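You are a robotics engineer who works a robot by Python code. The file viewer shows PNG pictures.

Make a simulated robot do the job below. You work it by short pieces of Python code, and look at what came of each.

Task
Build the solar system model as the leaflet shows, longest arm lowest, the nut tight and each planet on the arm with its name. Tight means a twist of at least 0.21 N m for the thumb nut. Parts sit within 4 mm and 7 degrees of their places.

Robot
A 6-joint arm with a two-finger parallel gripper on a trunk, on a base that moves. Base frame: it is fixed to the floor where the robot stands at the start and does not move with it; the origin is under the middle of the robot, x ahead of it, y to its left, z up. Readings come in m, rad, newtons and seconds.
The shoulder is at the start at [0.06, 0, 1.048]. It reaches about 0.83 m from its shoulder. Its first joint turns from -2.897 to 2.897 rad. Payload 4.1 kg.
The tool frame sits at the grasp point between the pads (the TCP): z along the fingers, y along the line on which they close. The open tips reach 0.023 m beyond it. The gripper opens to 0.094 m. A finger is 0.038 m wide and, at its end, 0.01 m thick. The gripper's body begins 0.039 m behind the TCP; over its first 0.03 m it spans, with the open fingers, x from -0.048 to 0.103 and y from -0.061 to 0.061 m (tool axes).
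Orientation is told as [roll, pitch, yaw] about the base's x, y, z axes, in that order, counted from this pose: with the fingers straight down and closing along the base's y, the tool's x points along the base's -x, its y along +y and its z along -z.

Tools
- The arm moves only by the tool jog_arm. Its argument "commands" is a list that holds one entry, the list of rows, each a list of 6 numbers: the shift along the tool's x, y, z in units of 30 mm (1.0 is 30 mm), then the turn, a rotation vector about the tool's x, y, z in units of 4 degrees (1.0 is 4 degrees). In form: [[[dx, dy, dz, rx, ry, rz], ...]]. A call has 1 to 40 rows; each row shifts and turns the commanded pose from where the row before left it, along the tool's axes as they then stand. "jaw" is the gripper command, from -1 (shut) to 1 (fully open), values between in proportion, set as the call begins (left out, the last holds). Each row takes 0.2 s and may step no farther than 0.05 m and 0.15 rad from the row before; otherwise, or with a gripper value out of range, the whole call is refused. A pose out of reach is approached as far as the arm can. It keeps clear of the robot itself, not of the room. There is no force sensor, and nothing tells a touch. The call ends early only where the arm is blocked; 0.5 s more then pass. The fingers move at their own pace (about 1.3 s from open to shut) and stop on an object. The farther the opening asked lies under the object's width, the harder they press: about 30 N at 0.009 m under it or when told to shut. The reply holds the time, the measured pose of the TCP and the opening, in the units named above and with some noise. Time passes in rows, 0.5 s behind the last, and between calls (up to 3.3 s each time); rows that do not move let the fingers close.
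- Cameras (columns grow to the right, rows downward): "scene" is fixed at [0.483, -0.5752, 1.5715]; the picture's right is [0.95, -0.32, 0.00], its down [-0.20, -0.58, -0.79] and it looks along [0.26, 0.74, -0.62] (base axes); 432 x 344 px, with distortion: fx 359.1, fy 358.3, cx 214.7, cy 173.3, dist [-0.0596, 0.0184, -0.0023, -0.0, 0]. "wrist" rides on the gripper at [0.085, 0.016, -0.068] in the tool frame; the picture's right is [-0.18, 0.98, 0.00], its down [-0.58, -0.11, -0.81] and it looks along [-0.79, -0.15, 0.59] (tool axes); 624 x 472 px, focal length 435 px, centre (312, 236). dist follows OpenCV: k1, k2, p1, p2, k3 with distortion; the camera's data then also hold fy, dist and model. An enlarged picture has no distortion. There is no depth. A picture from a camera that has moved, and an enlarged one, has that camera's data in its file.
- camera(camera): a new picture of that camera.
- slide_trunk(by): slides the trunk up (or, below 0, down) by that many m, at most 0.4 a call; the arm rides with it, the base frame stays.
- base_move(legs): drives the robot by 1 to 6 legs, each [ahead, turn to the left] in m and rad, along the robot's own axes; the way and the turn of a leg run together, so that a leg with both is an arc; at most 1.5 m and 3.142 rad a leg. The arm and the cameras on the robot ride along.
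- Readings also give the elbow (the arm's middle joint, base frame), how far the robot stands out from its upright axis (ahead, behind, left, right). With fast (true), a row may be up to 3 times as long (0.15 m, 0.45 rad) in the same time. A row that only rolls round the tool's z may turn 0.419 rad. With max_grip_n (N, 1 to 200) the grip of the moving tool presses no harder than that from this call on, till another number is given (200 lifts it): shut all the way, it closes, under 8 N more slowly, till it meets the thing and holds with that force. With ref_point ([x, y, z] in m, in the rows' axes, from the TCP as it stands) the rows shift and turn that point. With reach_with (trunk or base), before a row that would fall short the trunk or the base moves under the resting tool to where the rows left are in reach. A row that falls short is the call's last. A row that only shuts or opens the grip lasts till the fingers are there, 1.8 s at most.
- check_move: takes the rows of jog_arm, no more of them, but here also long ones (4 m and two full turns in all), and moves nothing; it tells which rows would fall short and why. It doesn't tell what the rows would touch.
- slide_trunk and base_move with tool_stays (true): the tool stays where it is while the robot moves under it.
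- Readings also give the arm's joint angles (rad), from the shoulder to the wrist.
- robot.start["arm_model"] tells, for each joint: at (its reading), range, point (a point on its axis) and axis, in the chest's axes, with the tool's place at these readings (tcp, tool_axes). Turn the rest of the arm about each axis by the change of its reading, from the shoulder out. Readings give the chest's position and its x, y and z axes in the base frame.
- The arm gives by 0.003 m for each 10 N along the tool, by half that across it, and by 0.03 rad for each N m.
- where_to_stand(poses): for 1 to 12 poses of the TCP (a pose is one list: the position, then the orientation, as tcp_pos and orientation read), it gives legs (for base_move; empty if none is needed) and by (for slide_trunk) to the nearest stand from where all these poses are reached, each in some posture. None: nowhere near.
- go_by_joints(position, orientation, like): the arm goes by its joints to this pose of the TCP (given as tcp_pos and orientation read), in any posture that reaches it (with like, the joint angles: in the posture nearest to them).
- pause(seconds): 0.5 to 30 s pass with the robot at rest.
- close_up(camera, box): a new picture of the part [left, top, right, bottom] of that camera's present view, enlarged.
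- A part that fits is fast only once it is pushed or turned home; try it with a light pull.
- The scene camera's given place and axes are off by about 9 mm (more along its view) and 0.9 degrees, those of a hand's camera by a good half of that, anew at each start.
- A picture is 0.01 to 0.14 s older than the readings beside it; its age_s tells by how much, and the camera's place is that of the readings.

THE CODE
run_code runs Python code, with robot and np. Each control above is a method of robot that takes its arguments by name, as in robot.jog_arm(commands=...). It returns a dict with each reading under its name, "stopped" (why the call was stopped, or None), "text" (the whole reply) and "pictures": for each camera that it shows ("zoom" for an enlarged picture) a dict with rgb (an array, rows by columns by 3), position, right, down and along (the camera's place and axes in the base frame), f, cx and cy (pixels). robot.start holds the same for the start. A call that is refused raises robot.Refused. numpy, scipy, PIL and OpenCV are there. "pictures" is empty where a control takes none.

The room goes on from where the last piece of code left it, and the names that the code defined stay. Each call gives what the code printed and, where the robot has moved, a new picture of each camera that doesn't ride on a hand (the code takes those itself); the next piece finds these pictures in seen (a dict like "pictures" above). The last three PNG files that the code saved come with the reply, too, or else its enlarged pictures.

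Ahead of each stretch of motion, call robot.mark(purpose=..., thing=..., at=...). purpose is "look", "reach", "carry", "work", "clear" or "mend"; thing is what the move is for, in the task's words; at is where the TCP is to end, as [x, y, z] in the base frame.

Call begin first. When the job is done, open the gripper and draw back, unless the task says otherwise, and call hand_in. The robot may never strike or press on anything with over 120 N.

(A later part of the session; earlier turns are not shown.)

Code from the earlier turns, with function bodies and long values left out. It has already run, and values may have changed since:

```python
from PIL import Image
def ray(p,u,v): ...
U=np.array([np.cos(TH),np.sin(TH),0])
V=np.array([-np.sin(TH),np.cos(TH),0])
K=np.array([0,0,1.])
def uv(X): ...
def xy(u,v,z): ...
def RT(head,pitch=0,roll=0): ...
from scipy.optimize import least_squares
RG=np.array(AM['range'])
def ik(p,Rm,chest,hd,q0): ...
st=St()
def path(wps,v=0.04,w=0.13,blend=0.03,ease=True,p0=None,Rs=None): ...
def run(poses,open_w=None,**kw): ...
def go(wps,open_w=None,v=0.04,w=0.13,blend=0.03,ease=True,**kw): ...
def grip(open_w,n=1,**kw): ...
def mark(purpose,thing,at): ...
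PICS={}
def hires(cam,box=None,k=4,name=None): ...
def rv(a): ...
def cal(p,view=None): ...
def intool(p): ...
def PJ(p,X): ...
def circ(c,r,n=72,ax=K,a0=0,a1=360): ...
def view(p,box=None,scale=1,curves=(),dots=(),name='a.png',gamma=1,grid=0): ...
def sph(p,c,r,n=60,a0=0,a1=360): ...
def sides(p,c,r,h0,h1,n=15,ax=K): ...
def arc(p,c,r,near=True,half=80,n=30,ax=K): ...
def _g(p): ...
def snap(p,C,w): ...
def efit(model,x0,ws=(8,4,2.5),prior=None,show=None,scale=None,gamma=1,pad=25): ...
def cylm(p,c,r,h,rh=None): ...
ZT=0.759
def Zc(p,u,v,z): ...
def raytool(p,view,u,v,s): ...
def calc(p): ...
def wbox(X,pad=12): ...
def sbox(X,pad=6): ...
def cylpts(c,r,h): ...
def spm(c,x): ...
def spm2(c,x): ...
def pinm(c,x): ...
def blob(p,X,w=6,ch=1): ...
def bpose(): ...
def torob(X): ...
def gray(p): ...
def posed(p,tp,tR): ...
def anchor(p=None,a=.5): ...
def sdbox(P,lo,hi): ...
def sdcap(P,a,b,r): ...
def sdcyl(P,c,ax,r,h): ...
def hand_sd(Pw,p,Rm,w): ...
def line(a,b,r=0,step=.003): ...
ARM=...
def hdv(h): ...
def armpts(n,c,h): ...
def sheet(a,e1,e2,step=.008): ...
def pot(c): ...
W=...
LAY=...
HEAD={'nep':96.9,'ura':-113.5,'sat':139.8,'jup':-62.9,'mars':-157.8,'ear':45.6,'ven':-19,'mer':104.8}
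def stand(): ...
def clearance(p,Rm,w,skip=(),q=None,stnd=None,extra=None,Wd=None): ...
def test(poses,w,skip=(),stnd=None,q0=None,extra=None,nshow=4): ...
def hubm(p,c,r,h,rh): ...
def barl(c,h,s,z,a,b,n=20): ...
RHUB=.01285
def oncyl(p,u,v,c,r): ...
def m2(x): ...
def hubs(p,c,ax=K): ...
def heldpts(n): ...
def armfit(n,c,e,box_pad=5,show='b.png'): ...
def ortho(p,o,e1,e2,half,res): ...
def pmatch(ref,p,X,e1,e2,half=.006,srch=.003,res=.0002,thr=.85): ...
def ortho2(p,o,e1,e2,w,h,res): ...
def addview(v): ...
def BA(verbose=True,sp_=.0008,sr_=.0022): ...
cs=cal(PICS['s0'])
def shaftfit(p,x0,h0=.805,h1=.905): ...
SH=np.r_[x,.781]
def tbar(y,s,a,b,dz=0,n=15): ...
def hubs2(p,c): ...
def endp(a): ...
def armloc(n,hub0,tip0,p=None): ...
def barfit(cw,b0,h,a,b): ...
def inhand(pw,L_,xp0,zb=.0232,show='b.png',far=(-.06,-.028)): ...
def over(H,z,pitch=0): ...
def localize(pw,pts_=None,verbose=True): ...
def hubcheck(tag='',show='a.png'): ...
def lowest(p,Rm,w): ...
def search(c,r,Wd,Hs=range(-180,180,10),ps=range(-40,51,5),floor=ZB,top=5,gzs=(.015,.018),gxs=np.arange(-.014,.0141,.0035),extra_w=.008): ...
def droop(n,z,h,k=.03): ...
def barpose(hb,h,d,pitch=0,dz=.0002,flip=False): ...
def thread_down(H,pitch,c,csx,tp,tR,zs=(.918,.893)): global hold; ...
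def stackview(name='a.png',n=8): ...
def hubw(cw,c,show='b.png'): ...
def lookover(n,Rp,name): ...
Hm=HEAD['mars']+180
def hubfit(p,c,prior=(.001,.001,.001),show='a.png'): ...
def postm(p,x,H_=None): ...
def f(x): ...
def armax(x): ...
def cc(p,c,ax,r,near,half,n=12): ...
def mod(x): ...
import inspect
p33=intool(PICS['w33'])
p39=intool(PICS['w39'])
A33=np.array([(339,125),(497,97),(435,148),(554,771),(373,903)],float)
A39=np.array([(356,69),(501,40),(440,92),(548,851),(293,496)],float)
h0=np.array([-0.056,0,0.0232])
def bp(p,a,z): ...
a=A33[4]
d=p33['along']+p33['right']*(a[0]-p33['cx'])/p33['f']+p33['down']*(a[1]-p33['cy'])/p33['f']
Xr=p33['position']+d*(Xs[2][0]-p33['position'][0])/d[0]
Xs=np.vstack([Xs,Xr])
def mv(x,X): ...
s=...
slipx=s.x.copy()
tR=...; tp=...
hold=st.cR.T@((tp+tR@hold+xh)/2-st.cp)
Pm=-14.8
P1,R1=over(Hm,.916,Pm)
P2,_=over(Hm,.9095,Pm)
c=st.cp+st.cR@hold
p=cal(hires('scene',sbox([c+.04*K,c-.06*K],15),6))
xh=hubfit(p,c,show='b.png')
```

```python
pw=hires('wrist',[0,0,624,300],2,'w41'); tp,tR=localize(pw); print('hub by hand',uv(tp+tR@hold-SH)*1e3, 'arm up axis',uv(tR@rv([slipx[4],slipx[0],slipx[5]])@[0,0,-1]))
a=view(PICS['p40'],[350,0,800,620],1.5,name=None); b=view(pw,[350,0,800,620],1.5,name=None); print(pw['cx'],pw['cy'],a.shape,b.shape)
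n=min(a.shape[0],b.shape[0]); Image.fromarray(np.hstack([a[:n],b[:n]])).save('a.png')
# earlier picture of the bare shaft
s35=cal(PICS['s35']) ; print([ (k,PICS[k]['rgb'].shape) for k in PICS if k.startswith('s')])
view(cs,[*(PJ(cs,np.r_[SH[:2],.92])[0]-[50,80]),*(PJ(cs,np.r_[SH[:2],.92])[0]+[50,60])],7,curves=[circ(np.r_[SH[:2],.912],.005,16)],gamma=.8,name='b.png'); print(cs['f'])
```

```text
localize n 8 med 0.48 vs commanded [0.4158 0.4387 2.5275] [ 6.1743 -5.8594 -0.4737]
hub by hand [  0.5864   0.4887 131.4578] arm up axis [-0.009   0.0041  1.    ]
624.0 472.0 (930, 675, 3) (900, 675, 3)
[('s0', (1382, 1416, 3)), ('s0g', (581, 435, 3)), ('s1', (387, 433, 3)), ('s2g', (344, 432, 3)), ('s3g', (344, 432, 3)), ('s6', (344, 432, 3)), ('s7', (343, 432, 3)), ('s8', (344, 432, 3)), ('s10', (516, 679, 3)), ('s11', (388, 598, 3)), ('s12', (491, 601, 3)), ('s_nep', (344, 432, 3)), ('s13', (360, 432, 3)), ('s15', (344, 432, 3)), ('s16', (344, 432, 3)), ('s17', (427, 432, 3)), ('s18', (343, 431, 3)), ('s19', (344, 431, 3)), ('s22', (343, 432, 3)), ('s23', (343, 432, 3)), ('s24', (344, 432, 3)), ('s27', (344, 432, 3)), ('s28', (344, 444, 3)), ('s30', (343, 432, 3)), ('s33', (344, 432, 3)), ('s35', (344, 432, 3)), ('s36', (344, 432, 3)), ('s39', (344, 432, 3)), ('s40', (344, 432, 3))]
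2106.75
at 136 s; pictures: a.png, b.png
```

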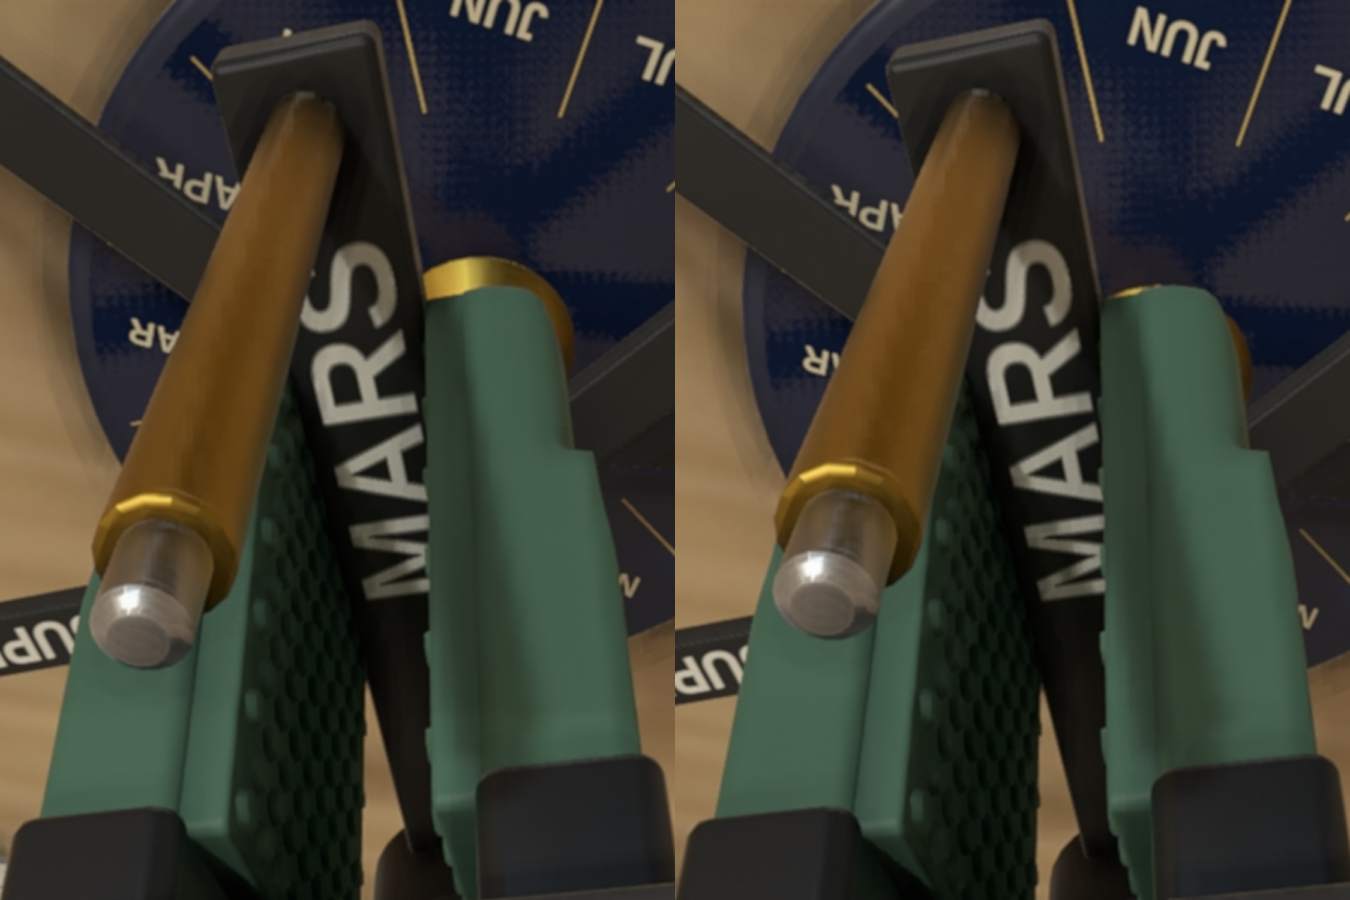

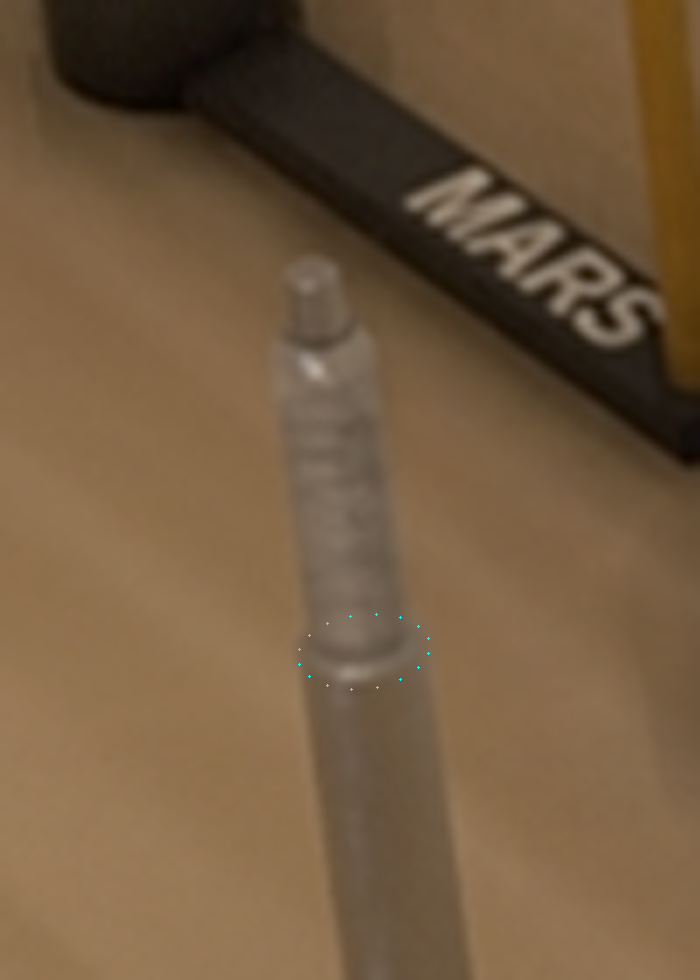

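```python
c0=st.cp.copy()
go([(st.cp+.0007*K-.0011*hdv(55),st.cR)],v=.0006,blend=0)
c=st.cp+st.cR@hold
p=cal(hires('scene',sbox([c+.04*K,c-.06*K],15),6))
xh=hubfit(p,c,prior=(.001,.001,.01),show='b.png'); print(uv(xh-SH)*1e3,'lat',(xh-SH)@hdv(-30)*1e3,'shaft',shaftfit(p,SH,.875,.89)*1e3)
pw=hires('wrist',[0,0,624,300],2,'w42'); tp,tR=localize(pw); print('hub by hand',uv(tp+tR@hold-SH)*1e3)
```

```text
t 137.4 uv [0.6484 0.0977 0.9327] err mm [-1.4 -0.8  1.5] mrad [ 5.1 -5.2  1.6] open 0.0115 q [ 0.522  0.108  0.     2.32  -0.133  0.946 -0.36 ] stop None
[ -0.7017  -0.8393 133.7521] lat -0.18800575156445146 shaft -0.0590997369202135
localize n 8 med 0.35 vs commanded [0.3031 0.8912 0.8661] [ 4.1796 -3.0714  0.2853]
hub by hand [ -0.2407   0.0598 130.3249]
at 137 s; pictures: scene, b.png
```

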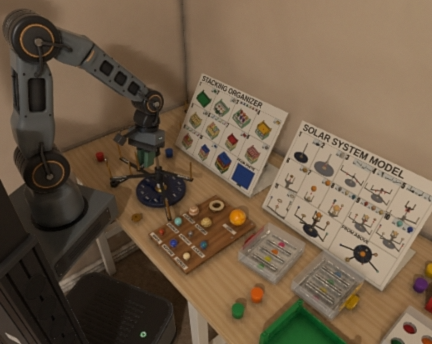

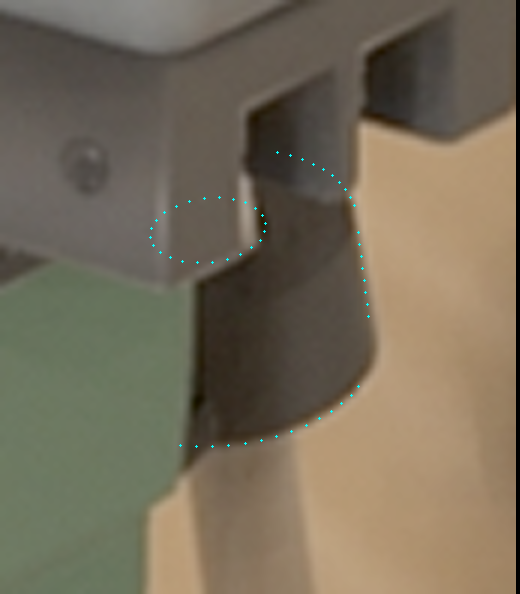

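```python
def edge_off(p,c0,r,h0,h1,side):
    C=lambda x:sides(p,np.r_[c0[:2],0]+x[0]*hdv(-30),r,h0,h1,20)[side]
    return efit(lambda x:[(p,C(x))],[0.],ws=(4,2.5,2))[0]*1e3
p=cal(hires('scene',sbox([c+.03*K,c-.09*K],10),6))
print('mars right',edge_off(p,SH,RHUB,.916,.925,1))
for z in(.847,.833,.818): print(z,'right',edge_off(p,SH,RHUB,z+.002,z+.011,1),'left',edge_off(p,SH,RHUB,z+.002,z+.011,0))
for z in(.865,.88,.892): print('shaft',z,edge_off(p,SH,.005,z,z+.012,1),edge_off(p,SH,.005,z,z+.012,0))
view(p,[*(PJ(p,c)[0]-[60,70]),*(PJ(p,c)[0]+[80,230])],4.5,gamma=.6,name='a.png')
view(p,[*(PJ(p,c)[0]-[40,60]),*(PJ(p,c)[0]+[50,40])],10,gamma=.5,name='b.png')
```

```text
mars right -0.019547739428266937
0.847 right 0.02364513012041642 left 0.2475735017106194
0.833 right -1.354387301893875 left -0.14933967469583367
0.818 right -0.8086127569940817 left -0.3206808293186023
shaft 0.865 -0.02068438724858464 0.07193882458009539
shaft 0.88 -0.1842316770727283 0.1573244626063521
shaft 0.892 -0.3131616143528428 0.2070477706540036
at 137 s; pictures: a.png, b.png
```

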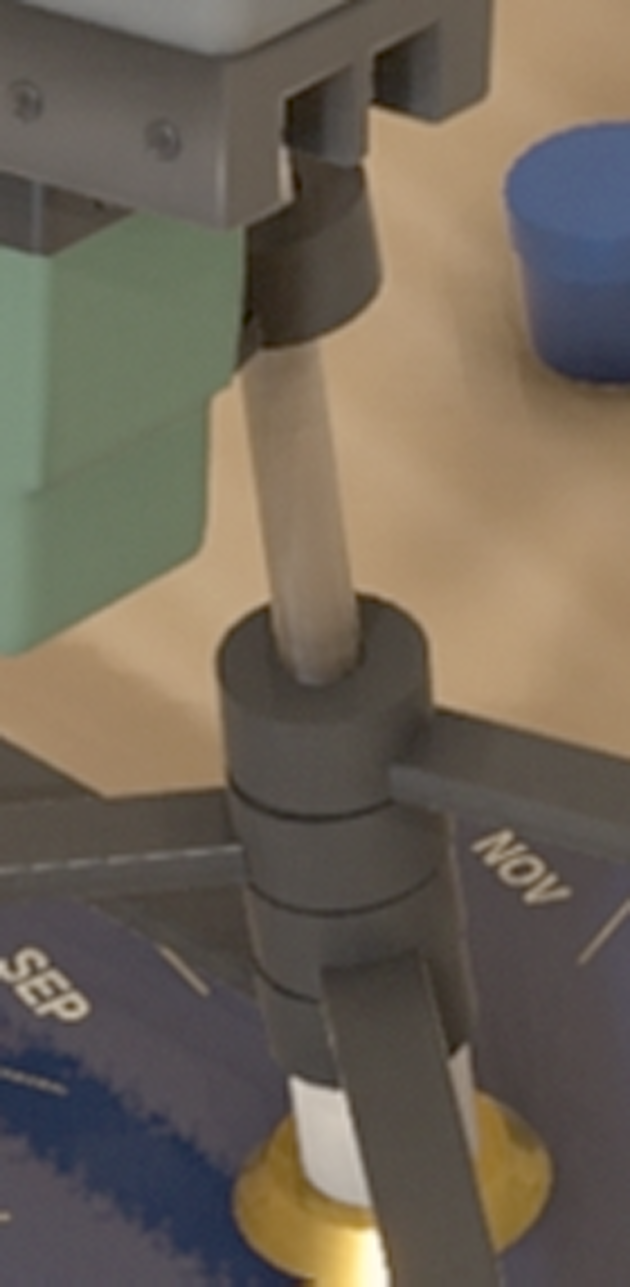

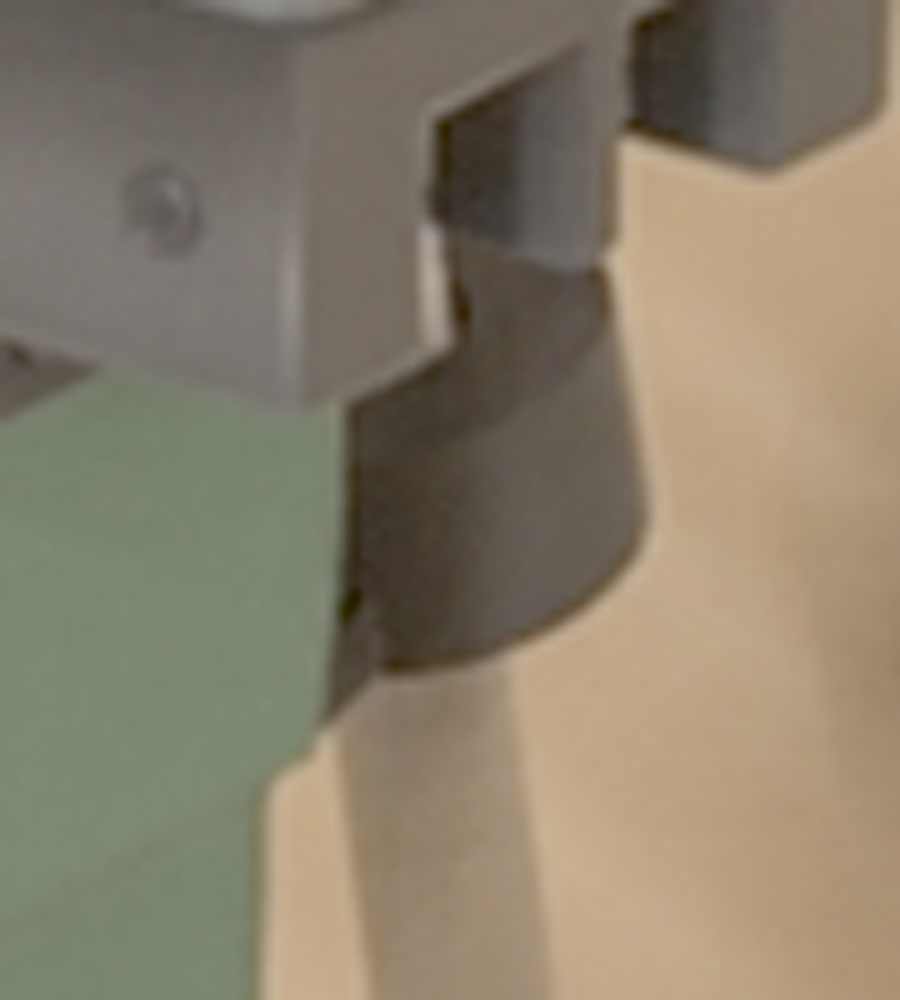

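```python
e=hdv(HEAD['mars']); L_,H_=ARM['mars']
ps=cal(hires('scene',sbox([c+.03*K,c-.03*K,c+e*.1,c+e*.1+.08*K],8),6,'s42'))
pwp=posed(pw,tp,tR)
def armR(x): return rv(x[3:6])
def modelA(x):
    Rm=armR(x); ax=Rm@K; ee=Rm@e; hb=x[:3]; pb=hb+ee*L_*1.0+ee*x[6]
    M=[(ps,s_) for s_ in sides(ps,pb,.003,.012,.062,25,ax)]+[(ps,sides(ps,hb,RHUB,.003,.011,8,ax)[1]),(ps,arc(ps,hb,RHUB,True,60,20,ax)[8:])]
    M+=[(pwp,s_) for s_ in sides(pwp,pb,.003,.012,.06,25,ax)]+[(pwp,arc(pwp,pb+ax*.0673,.003,True,60,12,ax))]
    return M
ax0=tR@rv([slipx[4],slipx[0]-.01,slipx[5]])@[0,0,-1]
x0=np.r_[tp+tR@hold+.0008*K,np.cross(K,ax0),0]
xa=efit(modelA,x0,ws=(12,6,3),prior=(.001,.001,.003,.05,.05,.03,.0005),show='a.png',gamma=.7)
print(uv(xa[:3]-SH)*1e3,'up',uv(armR(xa)@K),xa[6],efit.med,'x0 up',uv(ax0))
```

```text
[ -0.042   -0.1559 133.4289] up [-0.0261 -0.0024  0.9997] -0.0001117061728020019 0.6522862594829519 x0 up [-0.0149  0.0011  0.9999]
at 137 s; pictures: a.png
```

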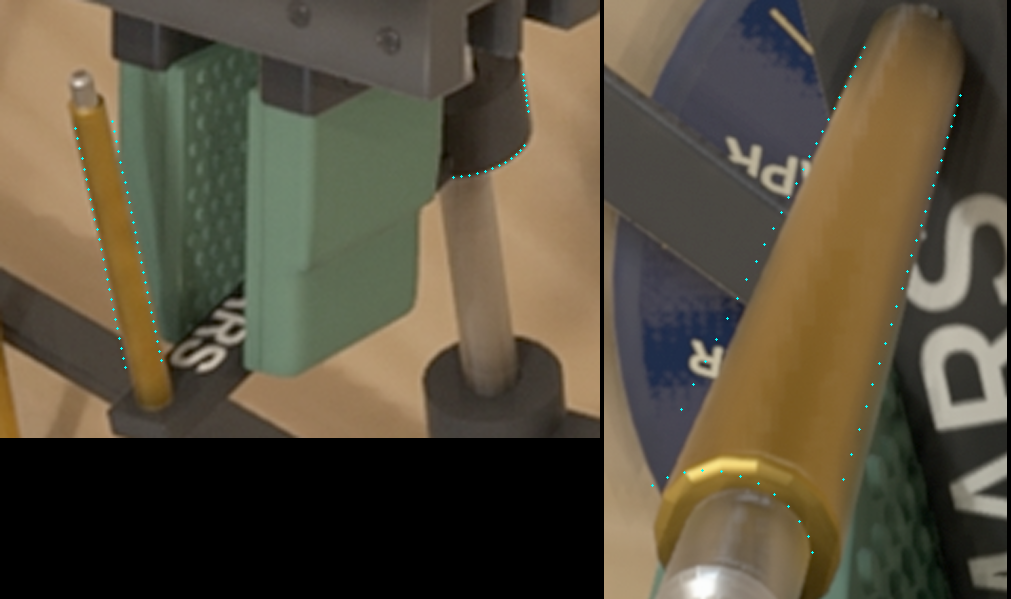

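```python
cc0=st.cp+st.cR@hold
Pm=-15.8; R1=RT(Hm,Pm); P1=cc0-R1@hold-.0006*hdv(58)-.0003*K
go([(P1,R1)],v=.0005,w=.008,blend=0)
def hubstate(name=None):
    global p,xh,pw,tp,tR,c
    c=st.cp+st.cR@hold
    p=cal(hires('scene',sbox([c+.03*K,c-.05*K],12),6))
    xh=hubfit(p,np.r_[SH[:2],max(c[2],min(c[2]+.003,.914))],prior=(.0003,.0003,.01),show='b.png'); print('scene hub',uv(xh-SH)*1e3,'z',xh[2].round(4),'cmd z',c[2].round(4))
    pw=hires('wrist',[0,0,624,300],2,name); tp,tR=localize(pw); print('hub by hand',uv(tp+tR@hold-SH)*1e3)
hubstate('w43')
```

```text
t 138.7 uv [0.6486 0.0971 0.9323] err mm [-1.1 -1.1  0.5] mrad [-4.3  0.3  5.4] open 0.0115 q [ 0.517  0.124  0.     2.306 -0.147  0.97  -0.351] stop None
scene hub [ -0.0997   0.0502 130.3872] z 0.9114 cmd z 0.9099
localize n 7 med 0.44 vs commanded [ 0.0568  0.5288 -0.4231] [-1.754   0.91    3.0285]
hub by hand [ -0.9821  -0.7684 128.3828]
at 139 s; pictures: scene, b.png
```

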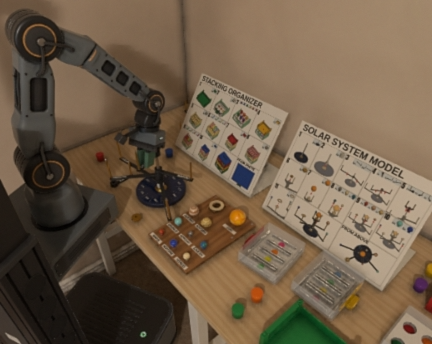

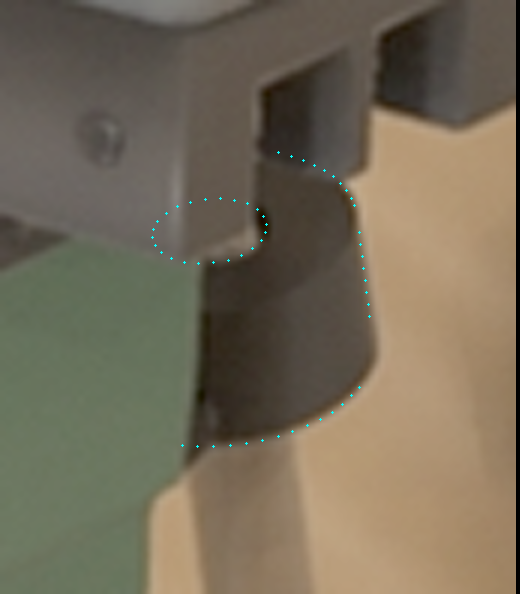

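```python
print(W.keys(), RG[3])
cH=st.cp+st.cR@hold+.0003*hdv(100)   # hand-frame position of the true axis
def overc(H,z,pitch,hd): Rm=RT(H,pitch); return np.r_[cH[:2],z]-Rm@hd,Rm
A1=overc(Hm,.897,Pm,hold); 
hl=np.array([-.056,0,.0222])
A2=overc(Hm,.8985,1.0,hl); A3=overc(Hm,.861,0,hl)
Wm=dict(W); W['mars']=droop('mars',.8985,HEAD['mars'])
q1=test(path([A1],.004,.02,0),.013,skip=('mars',))
ps_=path([A2],.01,.08,0,ps=A1[0],Rs=A1[1]) if 'ps' in inspect.signature(path).parameters else None
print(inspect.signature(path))
```

```text
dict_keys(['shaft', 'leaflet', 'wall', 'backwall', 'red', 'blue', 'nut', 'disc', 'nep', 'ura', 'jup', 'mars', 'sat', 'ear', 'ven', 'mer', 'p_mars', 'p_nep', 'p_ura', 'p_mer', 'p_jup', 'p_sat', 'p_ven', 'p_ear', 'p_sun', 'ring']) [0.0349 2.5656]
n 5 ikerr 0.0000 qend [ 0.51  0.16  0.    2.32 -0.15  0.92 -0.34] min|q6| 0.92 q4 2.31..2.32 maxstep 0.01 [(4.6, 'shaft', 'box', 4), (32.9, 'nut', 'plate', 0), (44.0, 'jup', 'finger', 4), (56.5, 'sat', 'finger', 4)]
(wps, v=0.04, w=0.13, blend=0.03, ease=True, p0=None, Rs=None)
at 139 s; pictures: none, as the robot has not moved
```

```python
test(path([A2],.01,.08,0,p0=A1[0],Rs=A1[1]),.019,q0=q1,nshow=5)
q2=test(path([A3],.01,.08,0,p0=A2[0],Rs=A2[1]),.013,skip=('mars',),q0=q1,nshow=5)
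mark('mend','Mars arm',A1[0])
go([A1],v=.004,blend=0)
c=st.cp+st.cR@hold
p=cal(hires('scene',sbox([c+.05*K,c-.05*K],12),6))
xh=hubfit(p,np.r_[SH[:2],c[2]+.0015],prior=(.0003,.0003,.01),show='b.png'); print('scene hub',uv(xh-SH)*1e3,'z',xh[2].round(4),'cmd z',c[2].round(4))
view(p,scale=2.5,gamma=.7)
```

```text
n 6 ikerr 0.0000 qend [ 0.6  -0.    0.    2.48  0.01  0.64 -0.55] min|q6| 0.64 q4 2.33..2.48 maxstep 0.06 [(1.8, 'mars', 'finger', 5), (6.0, 'shaft', 'box', 0), (32.9, 'nut', 'plate', 0), (44.6, 'jup', 'finger', 0), (57.1, 'sat', 'finger', 0)]
n 6 ikerr 0.0000 qend [ 0.6   0.12  0.    2.49 -0.    0.52 -0.53] min|q6| 0.52 q4 2.48..2.49 maxstep 0.03 [(5.0, 'shaft', 'box', 5), (25.5, 'jup', 'finger', 5), (31.7, 'sat', 'finger', 5), (32.9, 'nut', 'plate', 0), (41.2, 'ura', 'finger', 5)]
 t 139.9 uv [0.6488 0.099  0.9198] err mm [-0.9  0.6  0.9] mrad [-5.   1.   2.4] open 0.0115 q [ 0.515  0.155  0.     2.316 -0.152  0.93  -0.339] stop None
scene hub [ -0.0656   0.0379 117.9189] z 0.8989 cmd z 0.897
at 140 s; pictures: scene, b.png, a.png
```

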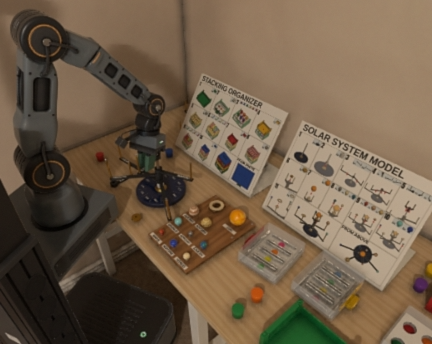

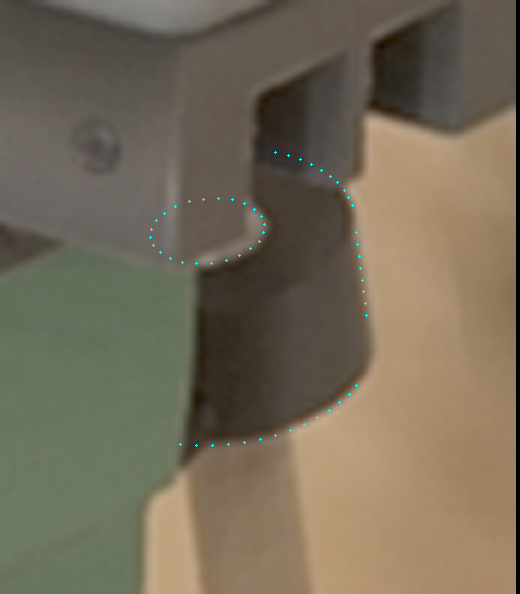

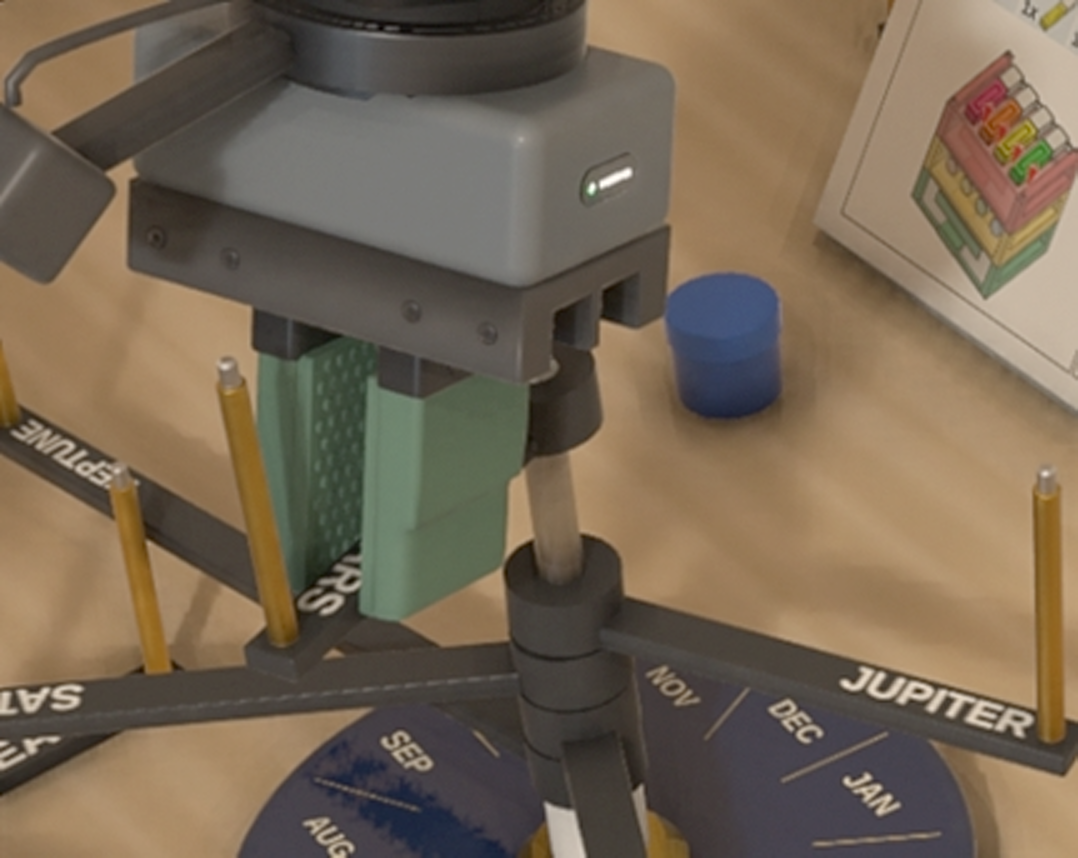

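```python
grip(.020,1)
p=cal(hires('scene',sbox([c+.05*K,c-.05*K,c+e*.1+.08*K],12),6))
view(p,scale=2.5,gamma=.7,curves=[arc(p,np.r_[SH[:2],z],RHUB,True,60,6) for z in(.899,.86)])
```

```text
t 140.7 uv [0.6487 0.0991 0.9196] err mm [-1.   0.6  0.7] mrad [-5.   1.   2.4] open 0.0195 q [ 0.515  0.155  0.     2.316 -0.152  0.929 -0.339] stop None
at 141 s; pictures: scene, a.png
```

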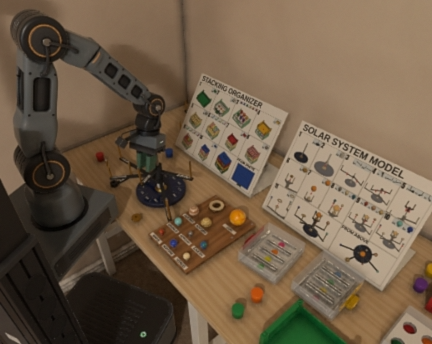

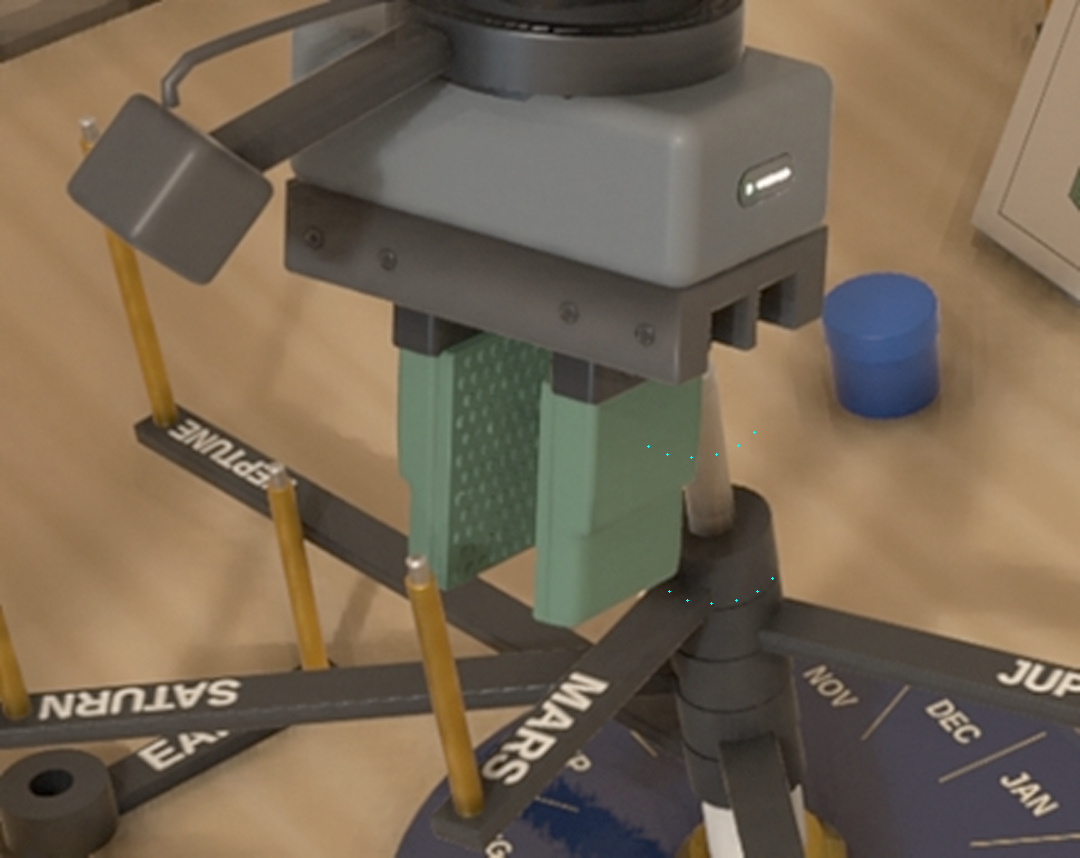

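```python
lf=hires('scene',[262,118,432,300],5,'leaf2'); view(lf,scale=1.5,name='a.png',gamma=.9)
def postfit(p,n,zb,h0,droop0=.03,show=None):
    L_,H_=ARM[n]
    def geo(x):
        e=hdv(x[0]*1e3); d=x[1]*10; ee=e*np.cos(d)-K*np.sin(d); ax=K*np.cos(d)+e*np.sin(d); return np.r_[SH[:2],zb+x[2]]+ee*L_,ax
    def M(x):
        pb,ax=geo(x); return [(p,s_) for s_ in sides(p,pb,.003,.012,H_-.008,25,ax)]+[(p,arc(p,pb+ax*.005,.003,True,60,8,ax)),(p,arc(p,pb+ax*(H_-.0003),.002,False,60,8,ax))]
    x=efit(M,[h0*1e-3,droop0/10,0],ws=(6,4,2.5),prior=(.02,.003,.001),show=show); pb,ax=geo(x); return x[0]*1e3,x[1]*10,pb+ax*H_,ax
pa=p
o,d=ray(pa,416/2.5,562/2.5); t=(.86+.0727-.003-o[2])/d[2]; X=o+d*t; print(uv(X-SH),np.degrees(np.arctan2(*uv(X-SH)[1::-1])))
hm=np.degrees(np.arctan2(*uv(X-SH)[1::-1])); print(postfit(pa,'mars',.86,hm,show='b.png'))
```

```text
[-0.0897 -0.0397  0.1487] -156.1221540425147
(np.float64(-158.40783006529577), np.float64(0.045564910771686534), array([0.5321, 0.31  , 0.9277]), array([-0.0328, -0.0316,  0.999 ]))
at 141 s; pictures: a.png, b.png
```

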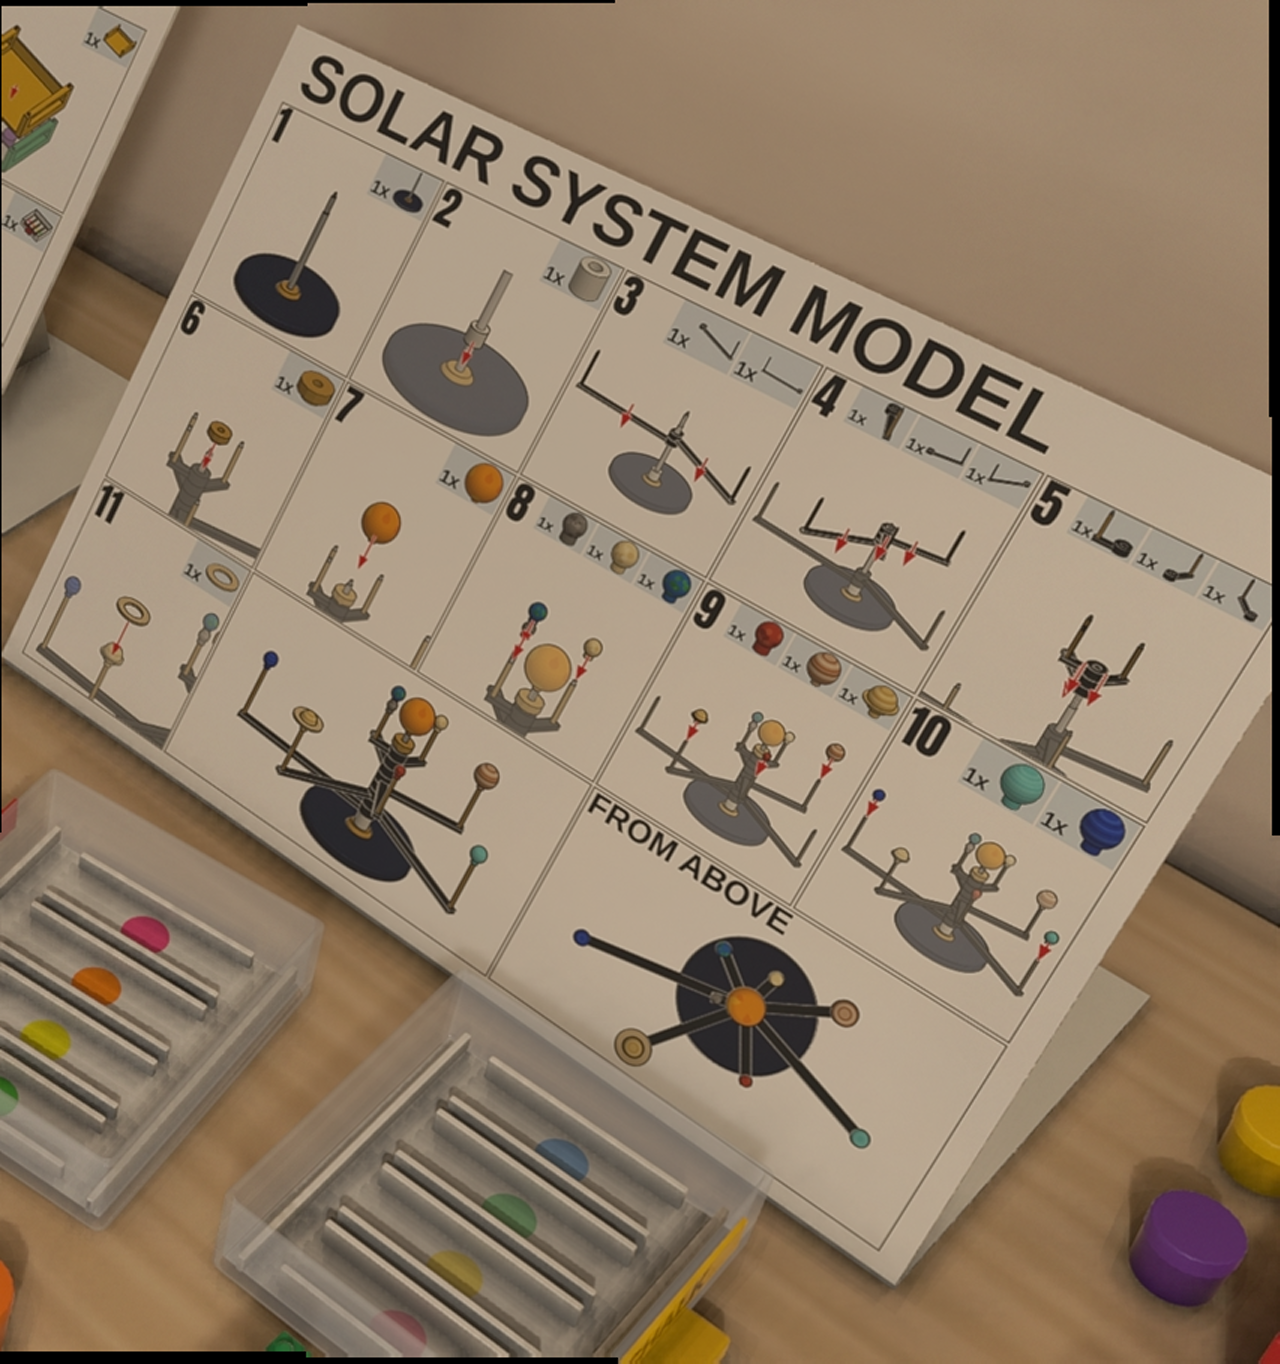

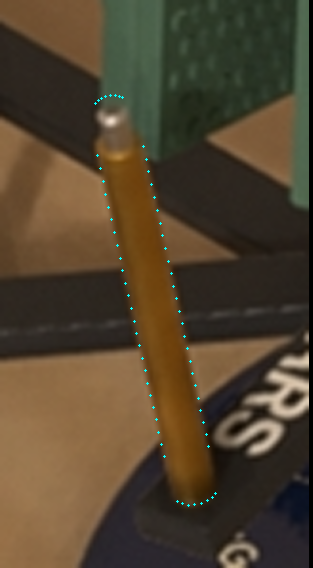

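```python
W['mars']=droop('mars',.860,-158.4,.045)
hb,h=LAY['ear']
Wd={k:v for k,v in W.items() if k not in('ear','disc')}
L_,H_=ARM['ear']; Wd['earpost']=line(hb+hdv(h)*L_,hb+hdv(h)*L_+(H_-.003)*K,.003)
P=np.vstack(list(Wd.values())); P=P[np.linalg.norm(P[:,:3]-hb,axis=1)<.25]
out=[]
for H in range(-180,180,5):
    if 50<abs((H-h+180)%360-180)<130: continue
    for pt_ in range(-25,26,5):
        for gx in(-.01,-.005,0,.005,.01):
            Rm=RT(H,pt_); p_=hb+.007*K-Rm@[gx,0,.023]; p_[2]+=ZT+.001-lowest(p_,Rm,.034)
            d=min((v-P[:,3]).min() for v in hand_sd(P[:,:3],p_,Rm,.034).values()); out.append((round(float(d)*1e3,1),H,pt_,gx))
print(sorted(out,reverse=True)[:12]); print(sorted([o for o in out if abs(o[2])<=5],reverse=True)[:6])
G=barpose(hb,h,.043,5,flip=True); print(clearance(*G,.022,('ear',),Wd=Wd)[:4])
```

```text
[(21.1, -45, 25, -0.01), (17.8, -40, 25, -0.01), (16.9, -45, 25, -0.005), (15.3, -45, 20, -0.01), (14.5, -35, 25, -0.01), (14.0, 35, -15, 0), (13.9, 40, -15, -0.005), (13.7, 35, -10, 0.005), (13.7, -40, 25, -0.005), (13.6, 40, -20, -0.01), (13.5, -155, 20, 0), (13.2, 45, -5, 0.005)]
[(13.2, 45, -5, 0.005), (13.2, 35, -5, 0.01), (12.1, 40, -5, 0.01), (12.0, 40, -5, 0.005), (11.1, 45, 0, 0.01), (10.9, 50, -5, 0)]
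[(4.9, 'earpost', 'housing'), (9.0, 'sat', 'housing'), (18.5, 'nep', 'finger'), (86.3, 'ura', 'housing')]
at 141 s; pictures: none, as the robot has not moved
```

```python
def barpts(n,hb,h):
    L_,H_=ARM[n]; e=hdv(h); s=np.cross(K,e)
    return np.vstack([line(hb+.0025*K+k*s+e*.014,hb+.0025*K+e*(L_+.003)+k*s,.0027,.002) for k in(-.004,0,.004)]+[line(hb+e*L_,hb+e*L_+(H_-.003)*K,.003)])
def hubgrasp(hb,H,pitch,gx,low=.002):
    Rm=RT(H,pitch); p_=hb+.007*K-Rm@[gx,0,.016]; p_[2]+=hb[2]+low-lowest(p_,Rm,.034); return p_,Rm
Wd={k:v for k,v in W.items() if k not in('ear','disc')}; Wd['own']=barpts('ear',hb,h)
ch,hd=stand(); out=[]
for H in range(-60,70,5):
    for pt_ in range(-30,6,5):
        for gx in(-.012,-.008,-.004,0):
            G=hubgrasp(hb,H,pt_,gx)
            cl=clearance(*G,.034,Wd={k:Wd[k] for k in('own','sat','nep','ura','mars','shaft')})
            o=[a for a in cl if a[1]=='own'][0][0]; d=[a for a in cl if a[1]!='own'][0][0]
            if o>1.5 and d>7:
                q,er=ik(*G,ch,hd,st.q)
                if er<1e-5: out.append((d,o,H,pt_,gx,round(q[3],2),round(q[5],2),round(q[4],2)))
for o in sorted(out,reverse=True)[:25]: print(o)
```

```text
(18.4, 2.3, 40, -25, -0.008, np.float64(2.3), np.float64(0.69), np.float64(-0.1))
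(17.9, 4.4, 40, -25, -0.012, np.float64(2.31), np.float64(0.68), np.float64(-0.1))
(17.7, 3.7, 35, -25, -0.008, np.float64(2.3), np.float64(0.69), np.float64(-0.06))
(17.5, 3.4, 30, -25, -0.004, np.float64(2.28), np.float64(0.7), np.float64(-0.01))
(16.3, 3.5, 25, -25, 0, np.float64(2.27), np.float64(0.71), np.float64(0.03))
(16.2, 1.9, 35, -25, -0.004, np.float64(2.28), np.float64(0.7), np.float64(-0.05))
(15.6, 2.9, 45, -20, -0.012, np.float64(2.37), np.float64(0.57), np.float64(-0.15))
(15.5, 2.0, 40, -20, -0.008, np.float64(2.36), np.float64(0.58), np.float64(-0.1))
(15.1, 1.8, 30, -25, 0, np.float64(2.27), np.float64(0.71), np.float64(-0.01))
(14.7, 5.6, 35, -25, -0.012, np.float64(2.31), np.float64(0.68), np.float64(-0.06))
(14.7, 3.3, 45, -25, -0.012, np.float64(2.31), np.float64(0.67), np.float64(-0.15))
(14.5, 5.0, 30, -25, -0.008, np.float64(2.29), np.float64(0.69), np.float64(-0.01))
(14.4, 4.9, 25, -25, -0.004, np.float64(2.28), np.float64(0.7), np.float64(0.03))
(14.1, 5.1, 20, -25, 0, np.float64(2.27), np.float64(0.7), np.float64(0.08))
(13.9, 8.3, 25, -30, -0.012, np.float64(2.25), np.float64(0.79), np.float64(0.03))
(13.6, 5.1, 20, -30, -0.008, np.float64(2.24), np.float64(0.79), np.float64(0.08))
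(13.3, 6.5, 25, -30, -0.008, np.float64(2.24), np.float64(0.8), np.float64(0.03))
(13.1, 5.1, 20, -30, -0.004, np.float64(2.23), np.float64(0.8), np.float64(0.08))
(12.6, 7.1, 30, -30, -0.012, np.float64(2.25), np.float64(0.79), np.float64(-0.01))
(12.3, 3.3, 35, -20, -0.008, np.float64(2.35), np.float64(0.58), np.float64(-0.05))
(12.3, 3.2, 25, -20, 0, np.float64(2.33), np.float64(0.6), np.float64(0.03))
(12.3, 3.0, 30, -20, -0.004, np.float64(2.34), np.float64(0.59), np.float64(-0.01))
(12.2, 4.1, 40, -20, -0.012, np.float64(2.37), np.float64(0.57), np.float64(-0.1))
(11.8, 6.2, 25, -25, -0.008, np.float64(2.29), np.float64(0.69), np.float64(0.03))
(11.7, 6.8, 30, -25, -0.012, np.float64(2.31), np.float64(0.68), np.float64(-0.01))
at 141 s; pictures: none, as the robot has not moved
```

```python
He,Pe,gxe=38,-24,-.011
G=hubgrasp(hb,He,Pe,gxe,.0015); print(uv(G[0]), G[1].T@(hb-G[0]))
Wsave=W['ear'].copy(); W['own']=barpts('ear',hb,h)
pre=(G[0]+.05*K+.012*hdv(60),G[1])
w1=(st.cp+.02*K+.012*hdv(150),RT(25,-17)); w2=(xy(.635,.20,.935),RT(33,-22)); w3=(xy(.612,.262,.895),G[1])
ps_=path([w1,w2,w3,pre],.035,.1,.03)
q1=test(ps_,.036,nshow=6)
q2=test(path([(G[0]+.02*K,G[1]),G],.01,.1,.01,p0=pre[0],Rs=pre[1]),.036,skip=('ear',),q0=q1,nshow=6)
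hold=G[1].T@(hb-G[0]); Hp=He+HEAD['ear']-h
ex=W['ear'].copy(); ex[:,:3]=(ex[:,:3]-G[0])@G[1]
O=over(Hp,.962,Pe)
wps=[(G[0]+.03*K-.003*U,G[1]),(G[0]+.08*K-.003*U+.004*V,G[1]),(xy(.615,.25,.96),RT(He+8,Pe)),(O[0]+.012*K+.03*hdv(130),RT(Hp-8,Pe)),O]
q3=test(path(wps,.035,.12,.02,p0=G[0],Rs=G[1]),.026,skip=('ear','own'),q0=q2,extra=ex,nshow=6)
q4=test(path([over(Hp,.886,Pe)],.01,.1,0,p0=O[0],Rs=O[1]),.026,skip=('ear','own'),q0=q3,nshow=6)
```

```text
[0.5892 0.2524 0.7892] [-0.0155  0.      0.0262]
n 9 ikerr 0.0000 qend [-0.1   0.43  0.    2.31 -0.06  0.82 -0.06] min|q6| 0.82 q4 2.27..2.33 maxstep 0.12 [(13.4, 'mars', 'finger', 0), (13.9, 'sat', 'finger', 8), (15.1, 'shaft', 'box', 0), (26.4, 'nep', 'box', 8), (32.2, 'ear', 'finger', 8), (32.2, 'own', 'finger', 8)]
n 7 ikerr 0.0000 qend [-0.08  0.58  0.    2.32 -0.08  0.66 -0.05] min|q6| 0.66 q4 2.31..2.33 maxstep 0.03 [(5.0, 'own', 'finger', 6), (11.0, 'sat', 'finger', 1), (23.4, 'nep', 'flange', 6), (32.7, 'nut', 'plate', 0), (54.8, 'disc', 'finger', 6), (75.8, 'mars', 'plate', 0)]
n 12 ikerr 0.0000 qend [ 0.3   0.06  0.    2.19 -0.46  1.07 -1.  ] min|q6| 0.70 q4 2.19..2.35 maxstep 0.16 [(2.8, 'sat', 'finger', 1), (7.7, 'nep', 'held', 0), (15.3, 'shaft', 'held', 11), (32.7, 'nut', 'plate', 0), (51.9, 'disc', 'held', 0), (73.9, 'mars', 'finger', 10)]
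n 10 ikerr 0.0000 qend [ 0.3   0.23  0.    2.26 -0.53  0.86 -0.86] min|q6| 0.86 q4 2.20..2.26 maxstep 0.03 [(7.5, 'shaft', 'finger', 3), (14.3, 'mars', 'finger', 9), (30.0, 'jup', 'finger', 9), (32.7, 'nut', 'plate', 0), (44.9, 'sat', 'finger', 9), (58.9, 'ura', 'finger', 9)]
at 141 s; pictures: none, as the robot has not moved
```

```python
He,Pe,gxe=43,-23,-.012
G=hubgrasp(hb,He,Pe,gxe,.0015); print(uv(G[0]), G[1].T@(hb-G[0]))
pre=(G[0]+.05*K+.014*hdv(70),G[1])
w1=(st.cp+.02*K+.012*hdv(150),RT(25,-17)); w2=(xy(.635,.20,.935),RT(35,-22)); w3=(xy(.612,.268,.895),G[1])
ps_=path([w1,w2,w3,pre],.035,.1,.03)
q1=test(ps_,.036,nshow=6)
q2=test(path([(G[0]+.02*K+.003*hdv(70),G[1]),G],.005,.1,.01,p0=pre[0],Rs=pre[1]),.036,skip=('ear',),q0=q1,nshow=6)
hold=G[1].T@(hb-G[0]); Hp=He+HEAD['ear']-h
ex=W['ear'].copy(); ex[:,:3]=(ex[:,:3]-G[0])@G[1]
O=over(Hp,.962,Pe)
def earth_out(G,O): return [(G[0]+.025*K-.002*U+.009*V,G[1]),(G[0]+.06*K-.002*U+.013*V,G[1]),(xy(.615,.255,.95),RT(He+8,Pe)),(O[0]+.012*K+.03*hdv(130),RT(Hp-8,Pe)),O]
q3=test(path(earth_out(G,O),.008,.05,.02,p0=G[0],Rs=G[1]),.026,skip=('ear','own'),q0=q2,extra=ex,nshow=6)
q4=test(path([over(Hp,.886,Pe)],.01,.1,0,p0=O[0],Rs=O[1]),.026,skip=('ear','own'),q0=q3,nshow=6)
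```

```text
[0.5885 0.2513 0.7891] [-0.0162 -0.      0.0258]
n 10 ikerr 0.0000 qend [-0.12  0.42  0.    2.33 -0.09  0.8  -0.09] min|q6| 0.80 q4 2.27..2.33 maxstep 0.11 [(14.1, 'mars', 'finger', 0), (14.5, 'shaft', 'box', 0), (16.3, 'sat', 'finger', 9), (28.2, 'nep', 'box', 9), (32.4, 'ear', 'finger', 8), (32.4, 'own', 'finger', 8)]
n 13 ikerr 0.0000 qend [-0.1   0.57  0.    2.34 -0.13  0.63 -0.08] min|q6| 0.63 q4 2.33..2.34 maxstep 0.02 [(4.2, 'own', 'finger', 12), (14.1, 'sat', 'finger', 3), (26.2, 'nep', 'flange', 12), (32.7, 'nut', 'plate', 0), (54.9, 'disc', 'finger', 12), (75.8, 'mars', 'plate', 0)]
n 45 ikerr 0.0000 qend [ 0.31  0.04  0.    2.21 -0.46  1.03 -1.08] min|q6| 0.64 q4 2.21..2.35 maxstep 0.04 [(2.6, 'nep', 'held', 4), (12.1, 'sat', 'finger', 6), (15.3, 'shaft', 'held', 44), (32.7, 'nut', 'plate', 0), (52.6, 'disc', 'held', 0), (73.9, 'mars', 'finger', 40)]
n 10 ikerr 0.0000 qend [ 0.31  0.21  0.    2.28 -0.55  0.82 -0.93] min|q6| 0.82 q4 2.22..2.28 maxstep 0.03 [(7.5, 'shaft', 'finger', 2), (14.2, 'mars', 'finger', 9), (29.9, 'jup', 'finger', 9), (32.7, 'nut', 'plate', 0), (44.9, 'sat', 'finger', 9), (58.9, 'ura', 'finger', 9)]
at 141 s; pictures: none, as the robot has not moved
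```

```python
st.cp,st.cR=st.cp,st.cR
mark('reach','Earth arm',G[0])
run(ps_,.036)
pw=hires('wrist',[0,0,624,400],2,'w44'); 
pwc=calc(pw)
view(pwc,scale=1,curves=[circ(hb+.014*K,RHUB,36),circ(hb+.014*K,.005,18),W['own'][:,:3]],name='a.png',gamma=.8)
```

```text
t 143.1 uv [0.5917 0.2634 0.8388] err mm [-1.6 -1.1 -0.3] mrad [ 0.2 -3.1  3.7] open 0.0357 q [-0.12   0.415  0.     2.334 -0.098  0.791 -0.089] stop None
at 143 s; pictures: scene, a.png
```

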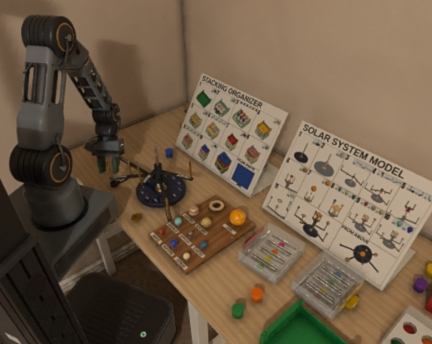

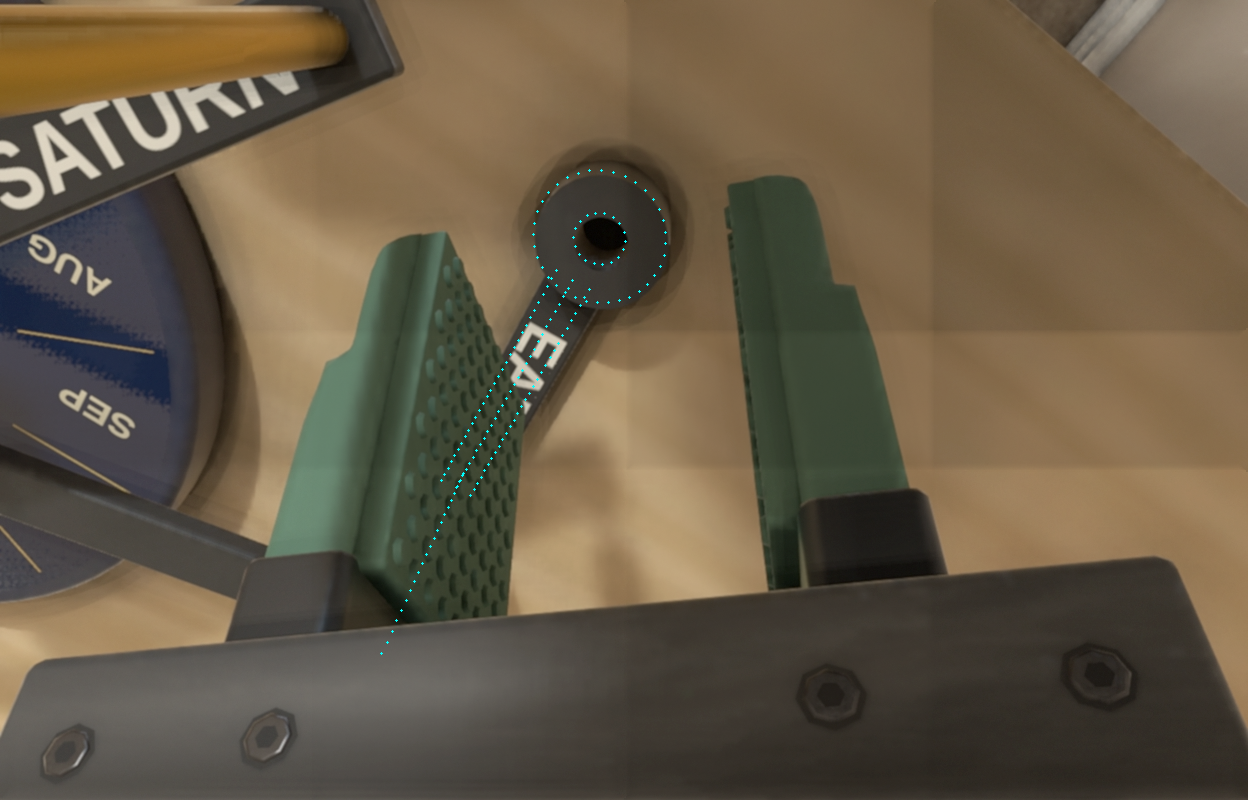

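```python
xe=efit(lambda x:[(pwc,arc(pwc,np.r_[x[:2],ZT+.014],RHUB,False,100,40)),(pwc,arc(pwc,np.r_[x[:2],ZT],RHUB,True,60,20))],hb[:2],ws=(8,4,2.5),show='b.png',gamma=.7); print(uv(np.r_[xe,ZT]-hb)*1e3)
view(pwc,[0,0,624,400],2,curves=[W['sat'][:,:3]],name='a.png',gamma=.8)
hbe=np.r_[xe,ZT]; G=hubgrasp(hbe,He,Pe,gxe,.0015)
print(clearance(*G,.036,('ear',))[:5])
```

```text
[0.9154 1.0199 0.    ]
[(3.2, 'own', 'finger'), (16.0, 'sat', 'cam'), (25.0, 'nep', 'flange'), (55.1, 'disc', 'finger'), (106.7, 'red', 'housing')]
at 143 s; pictures: b.png, a.png
```

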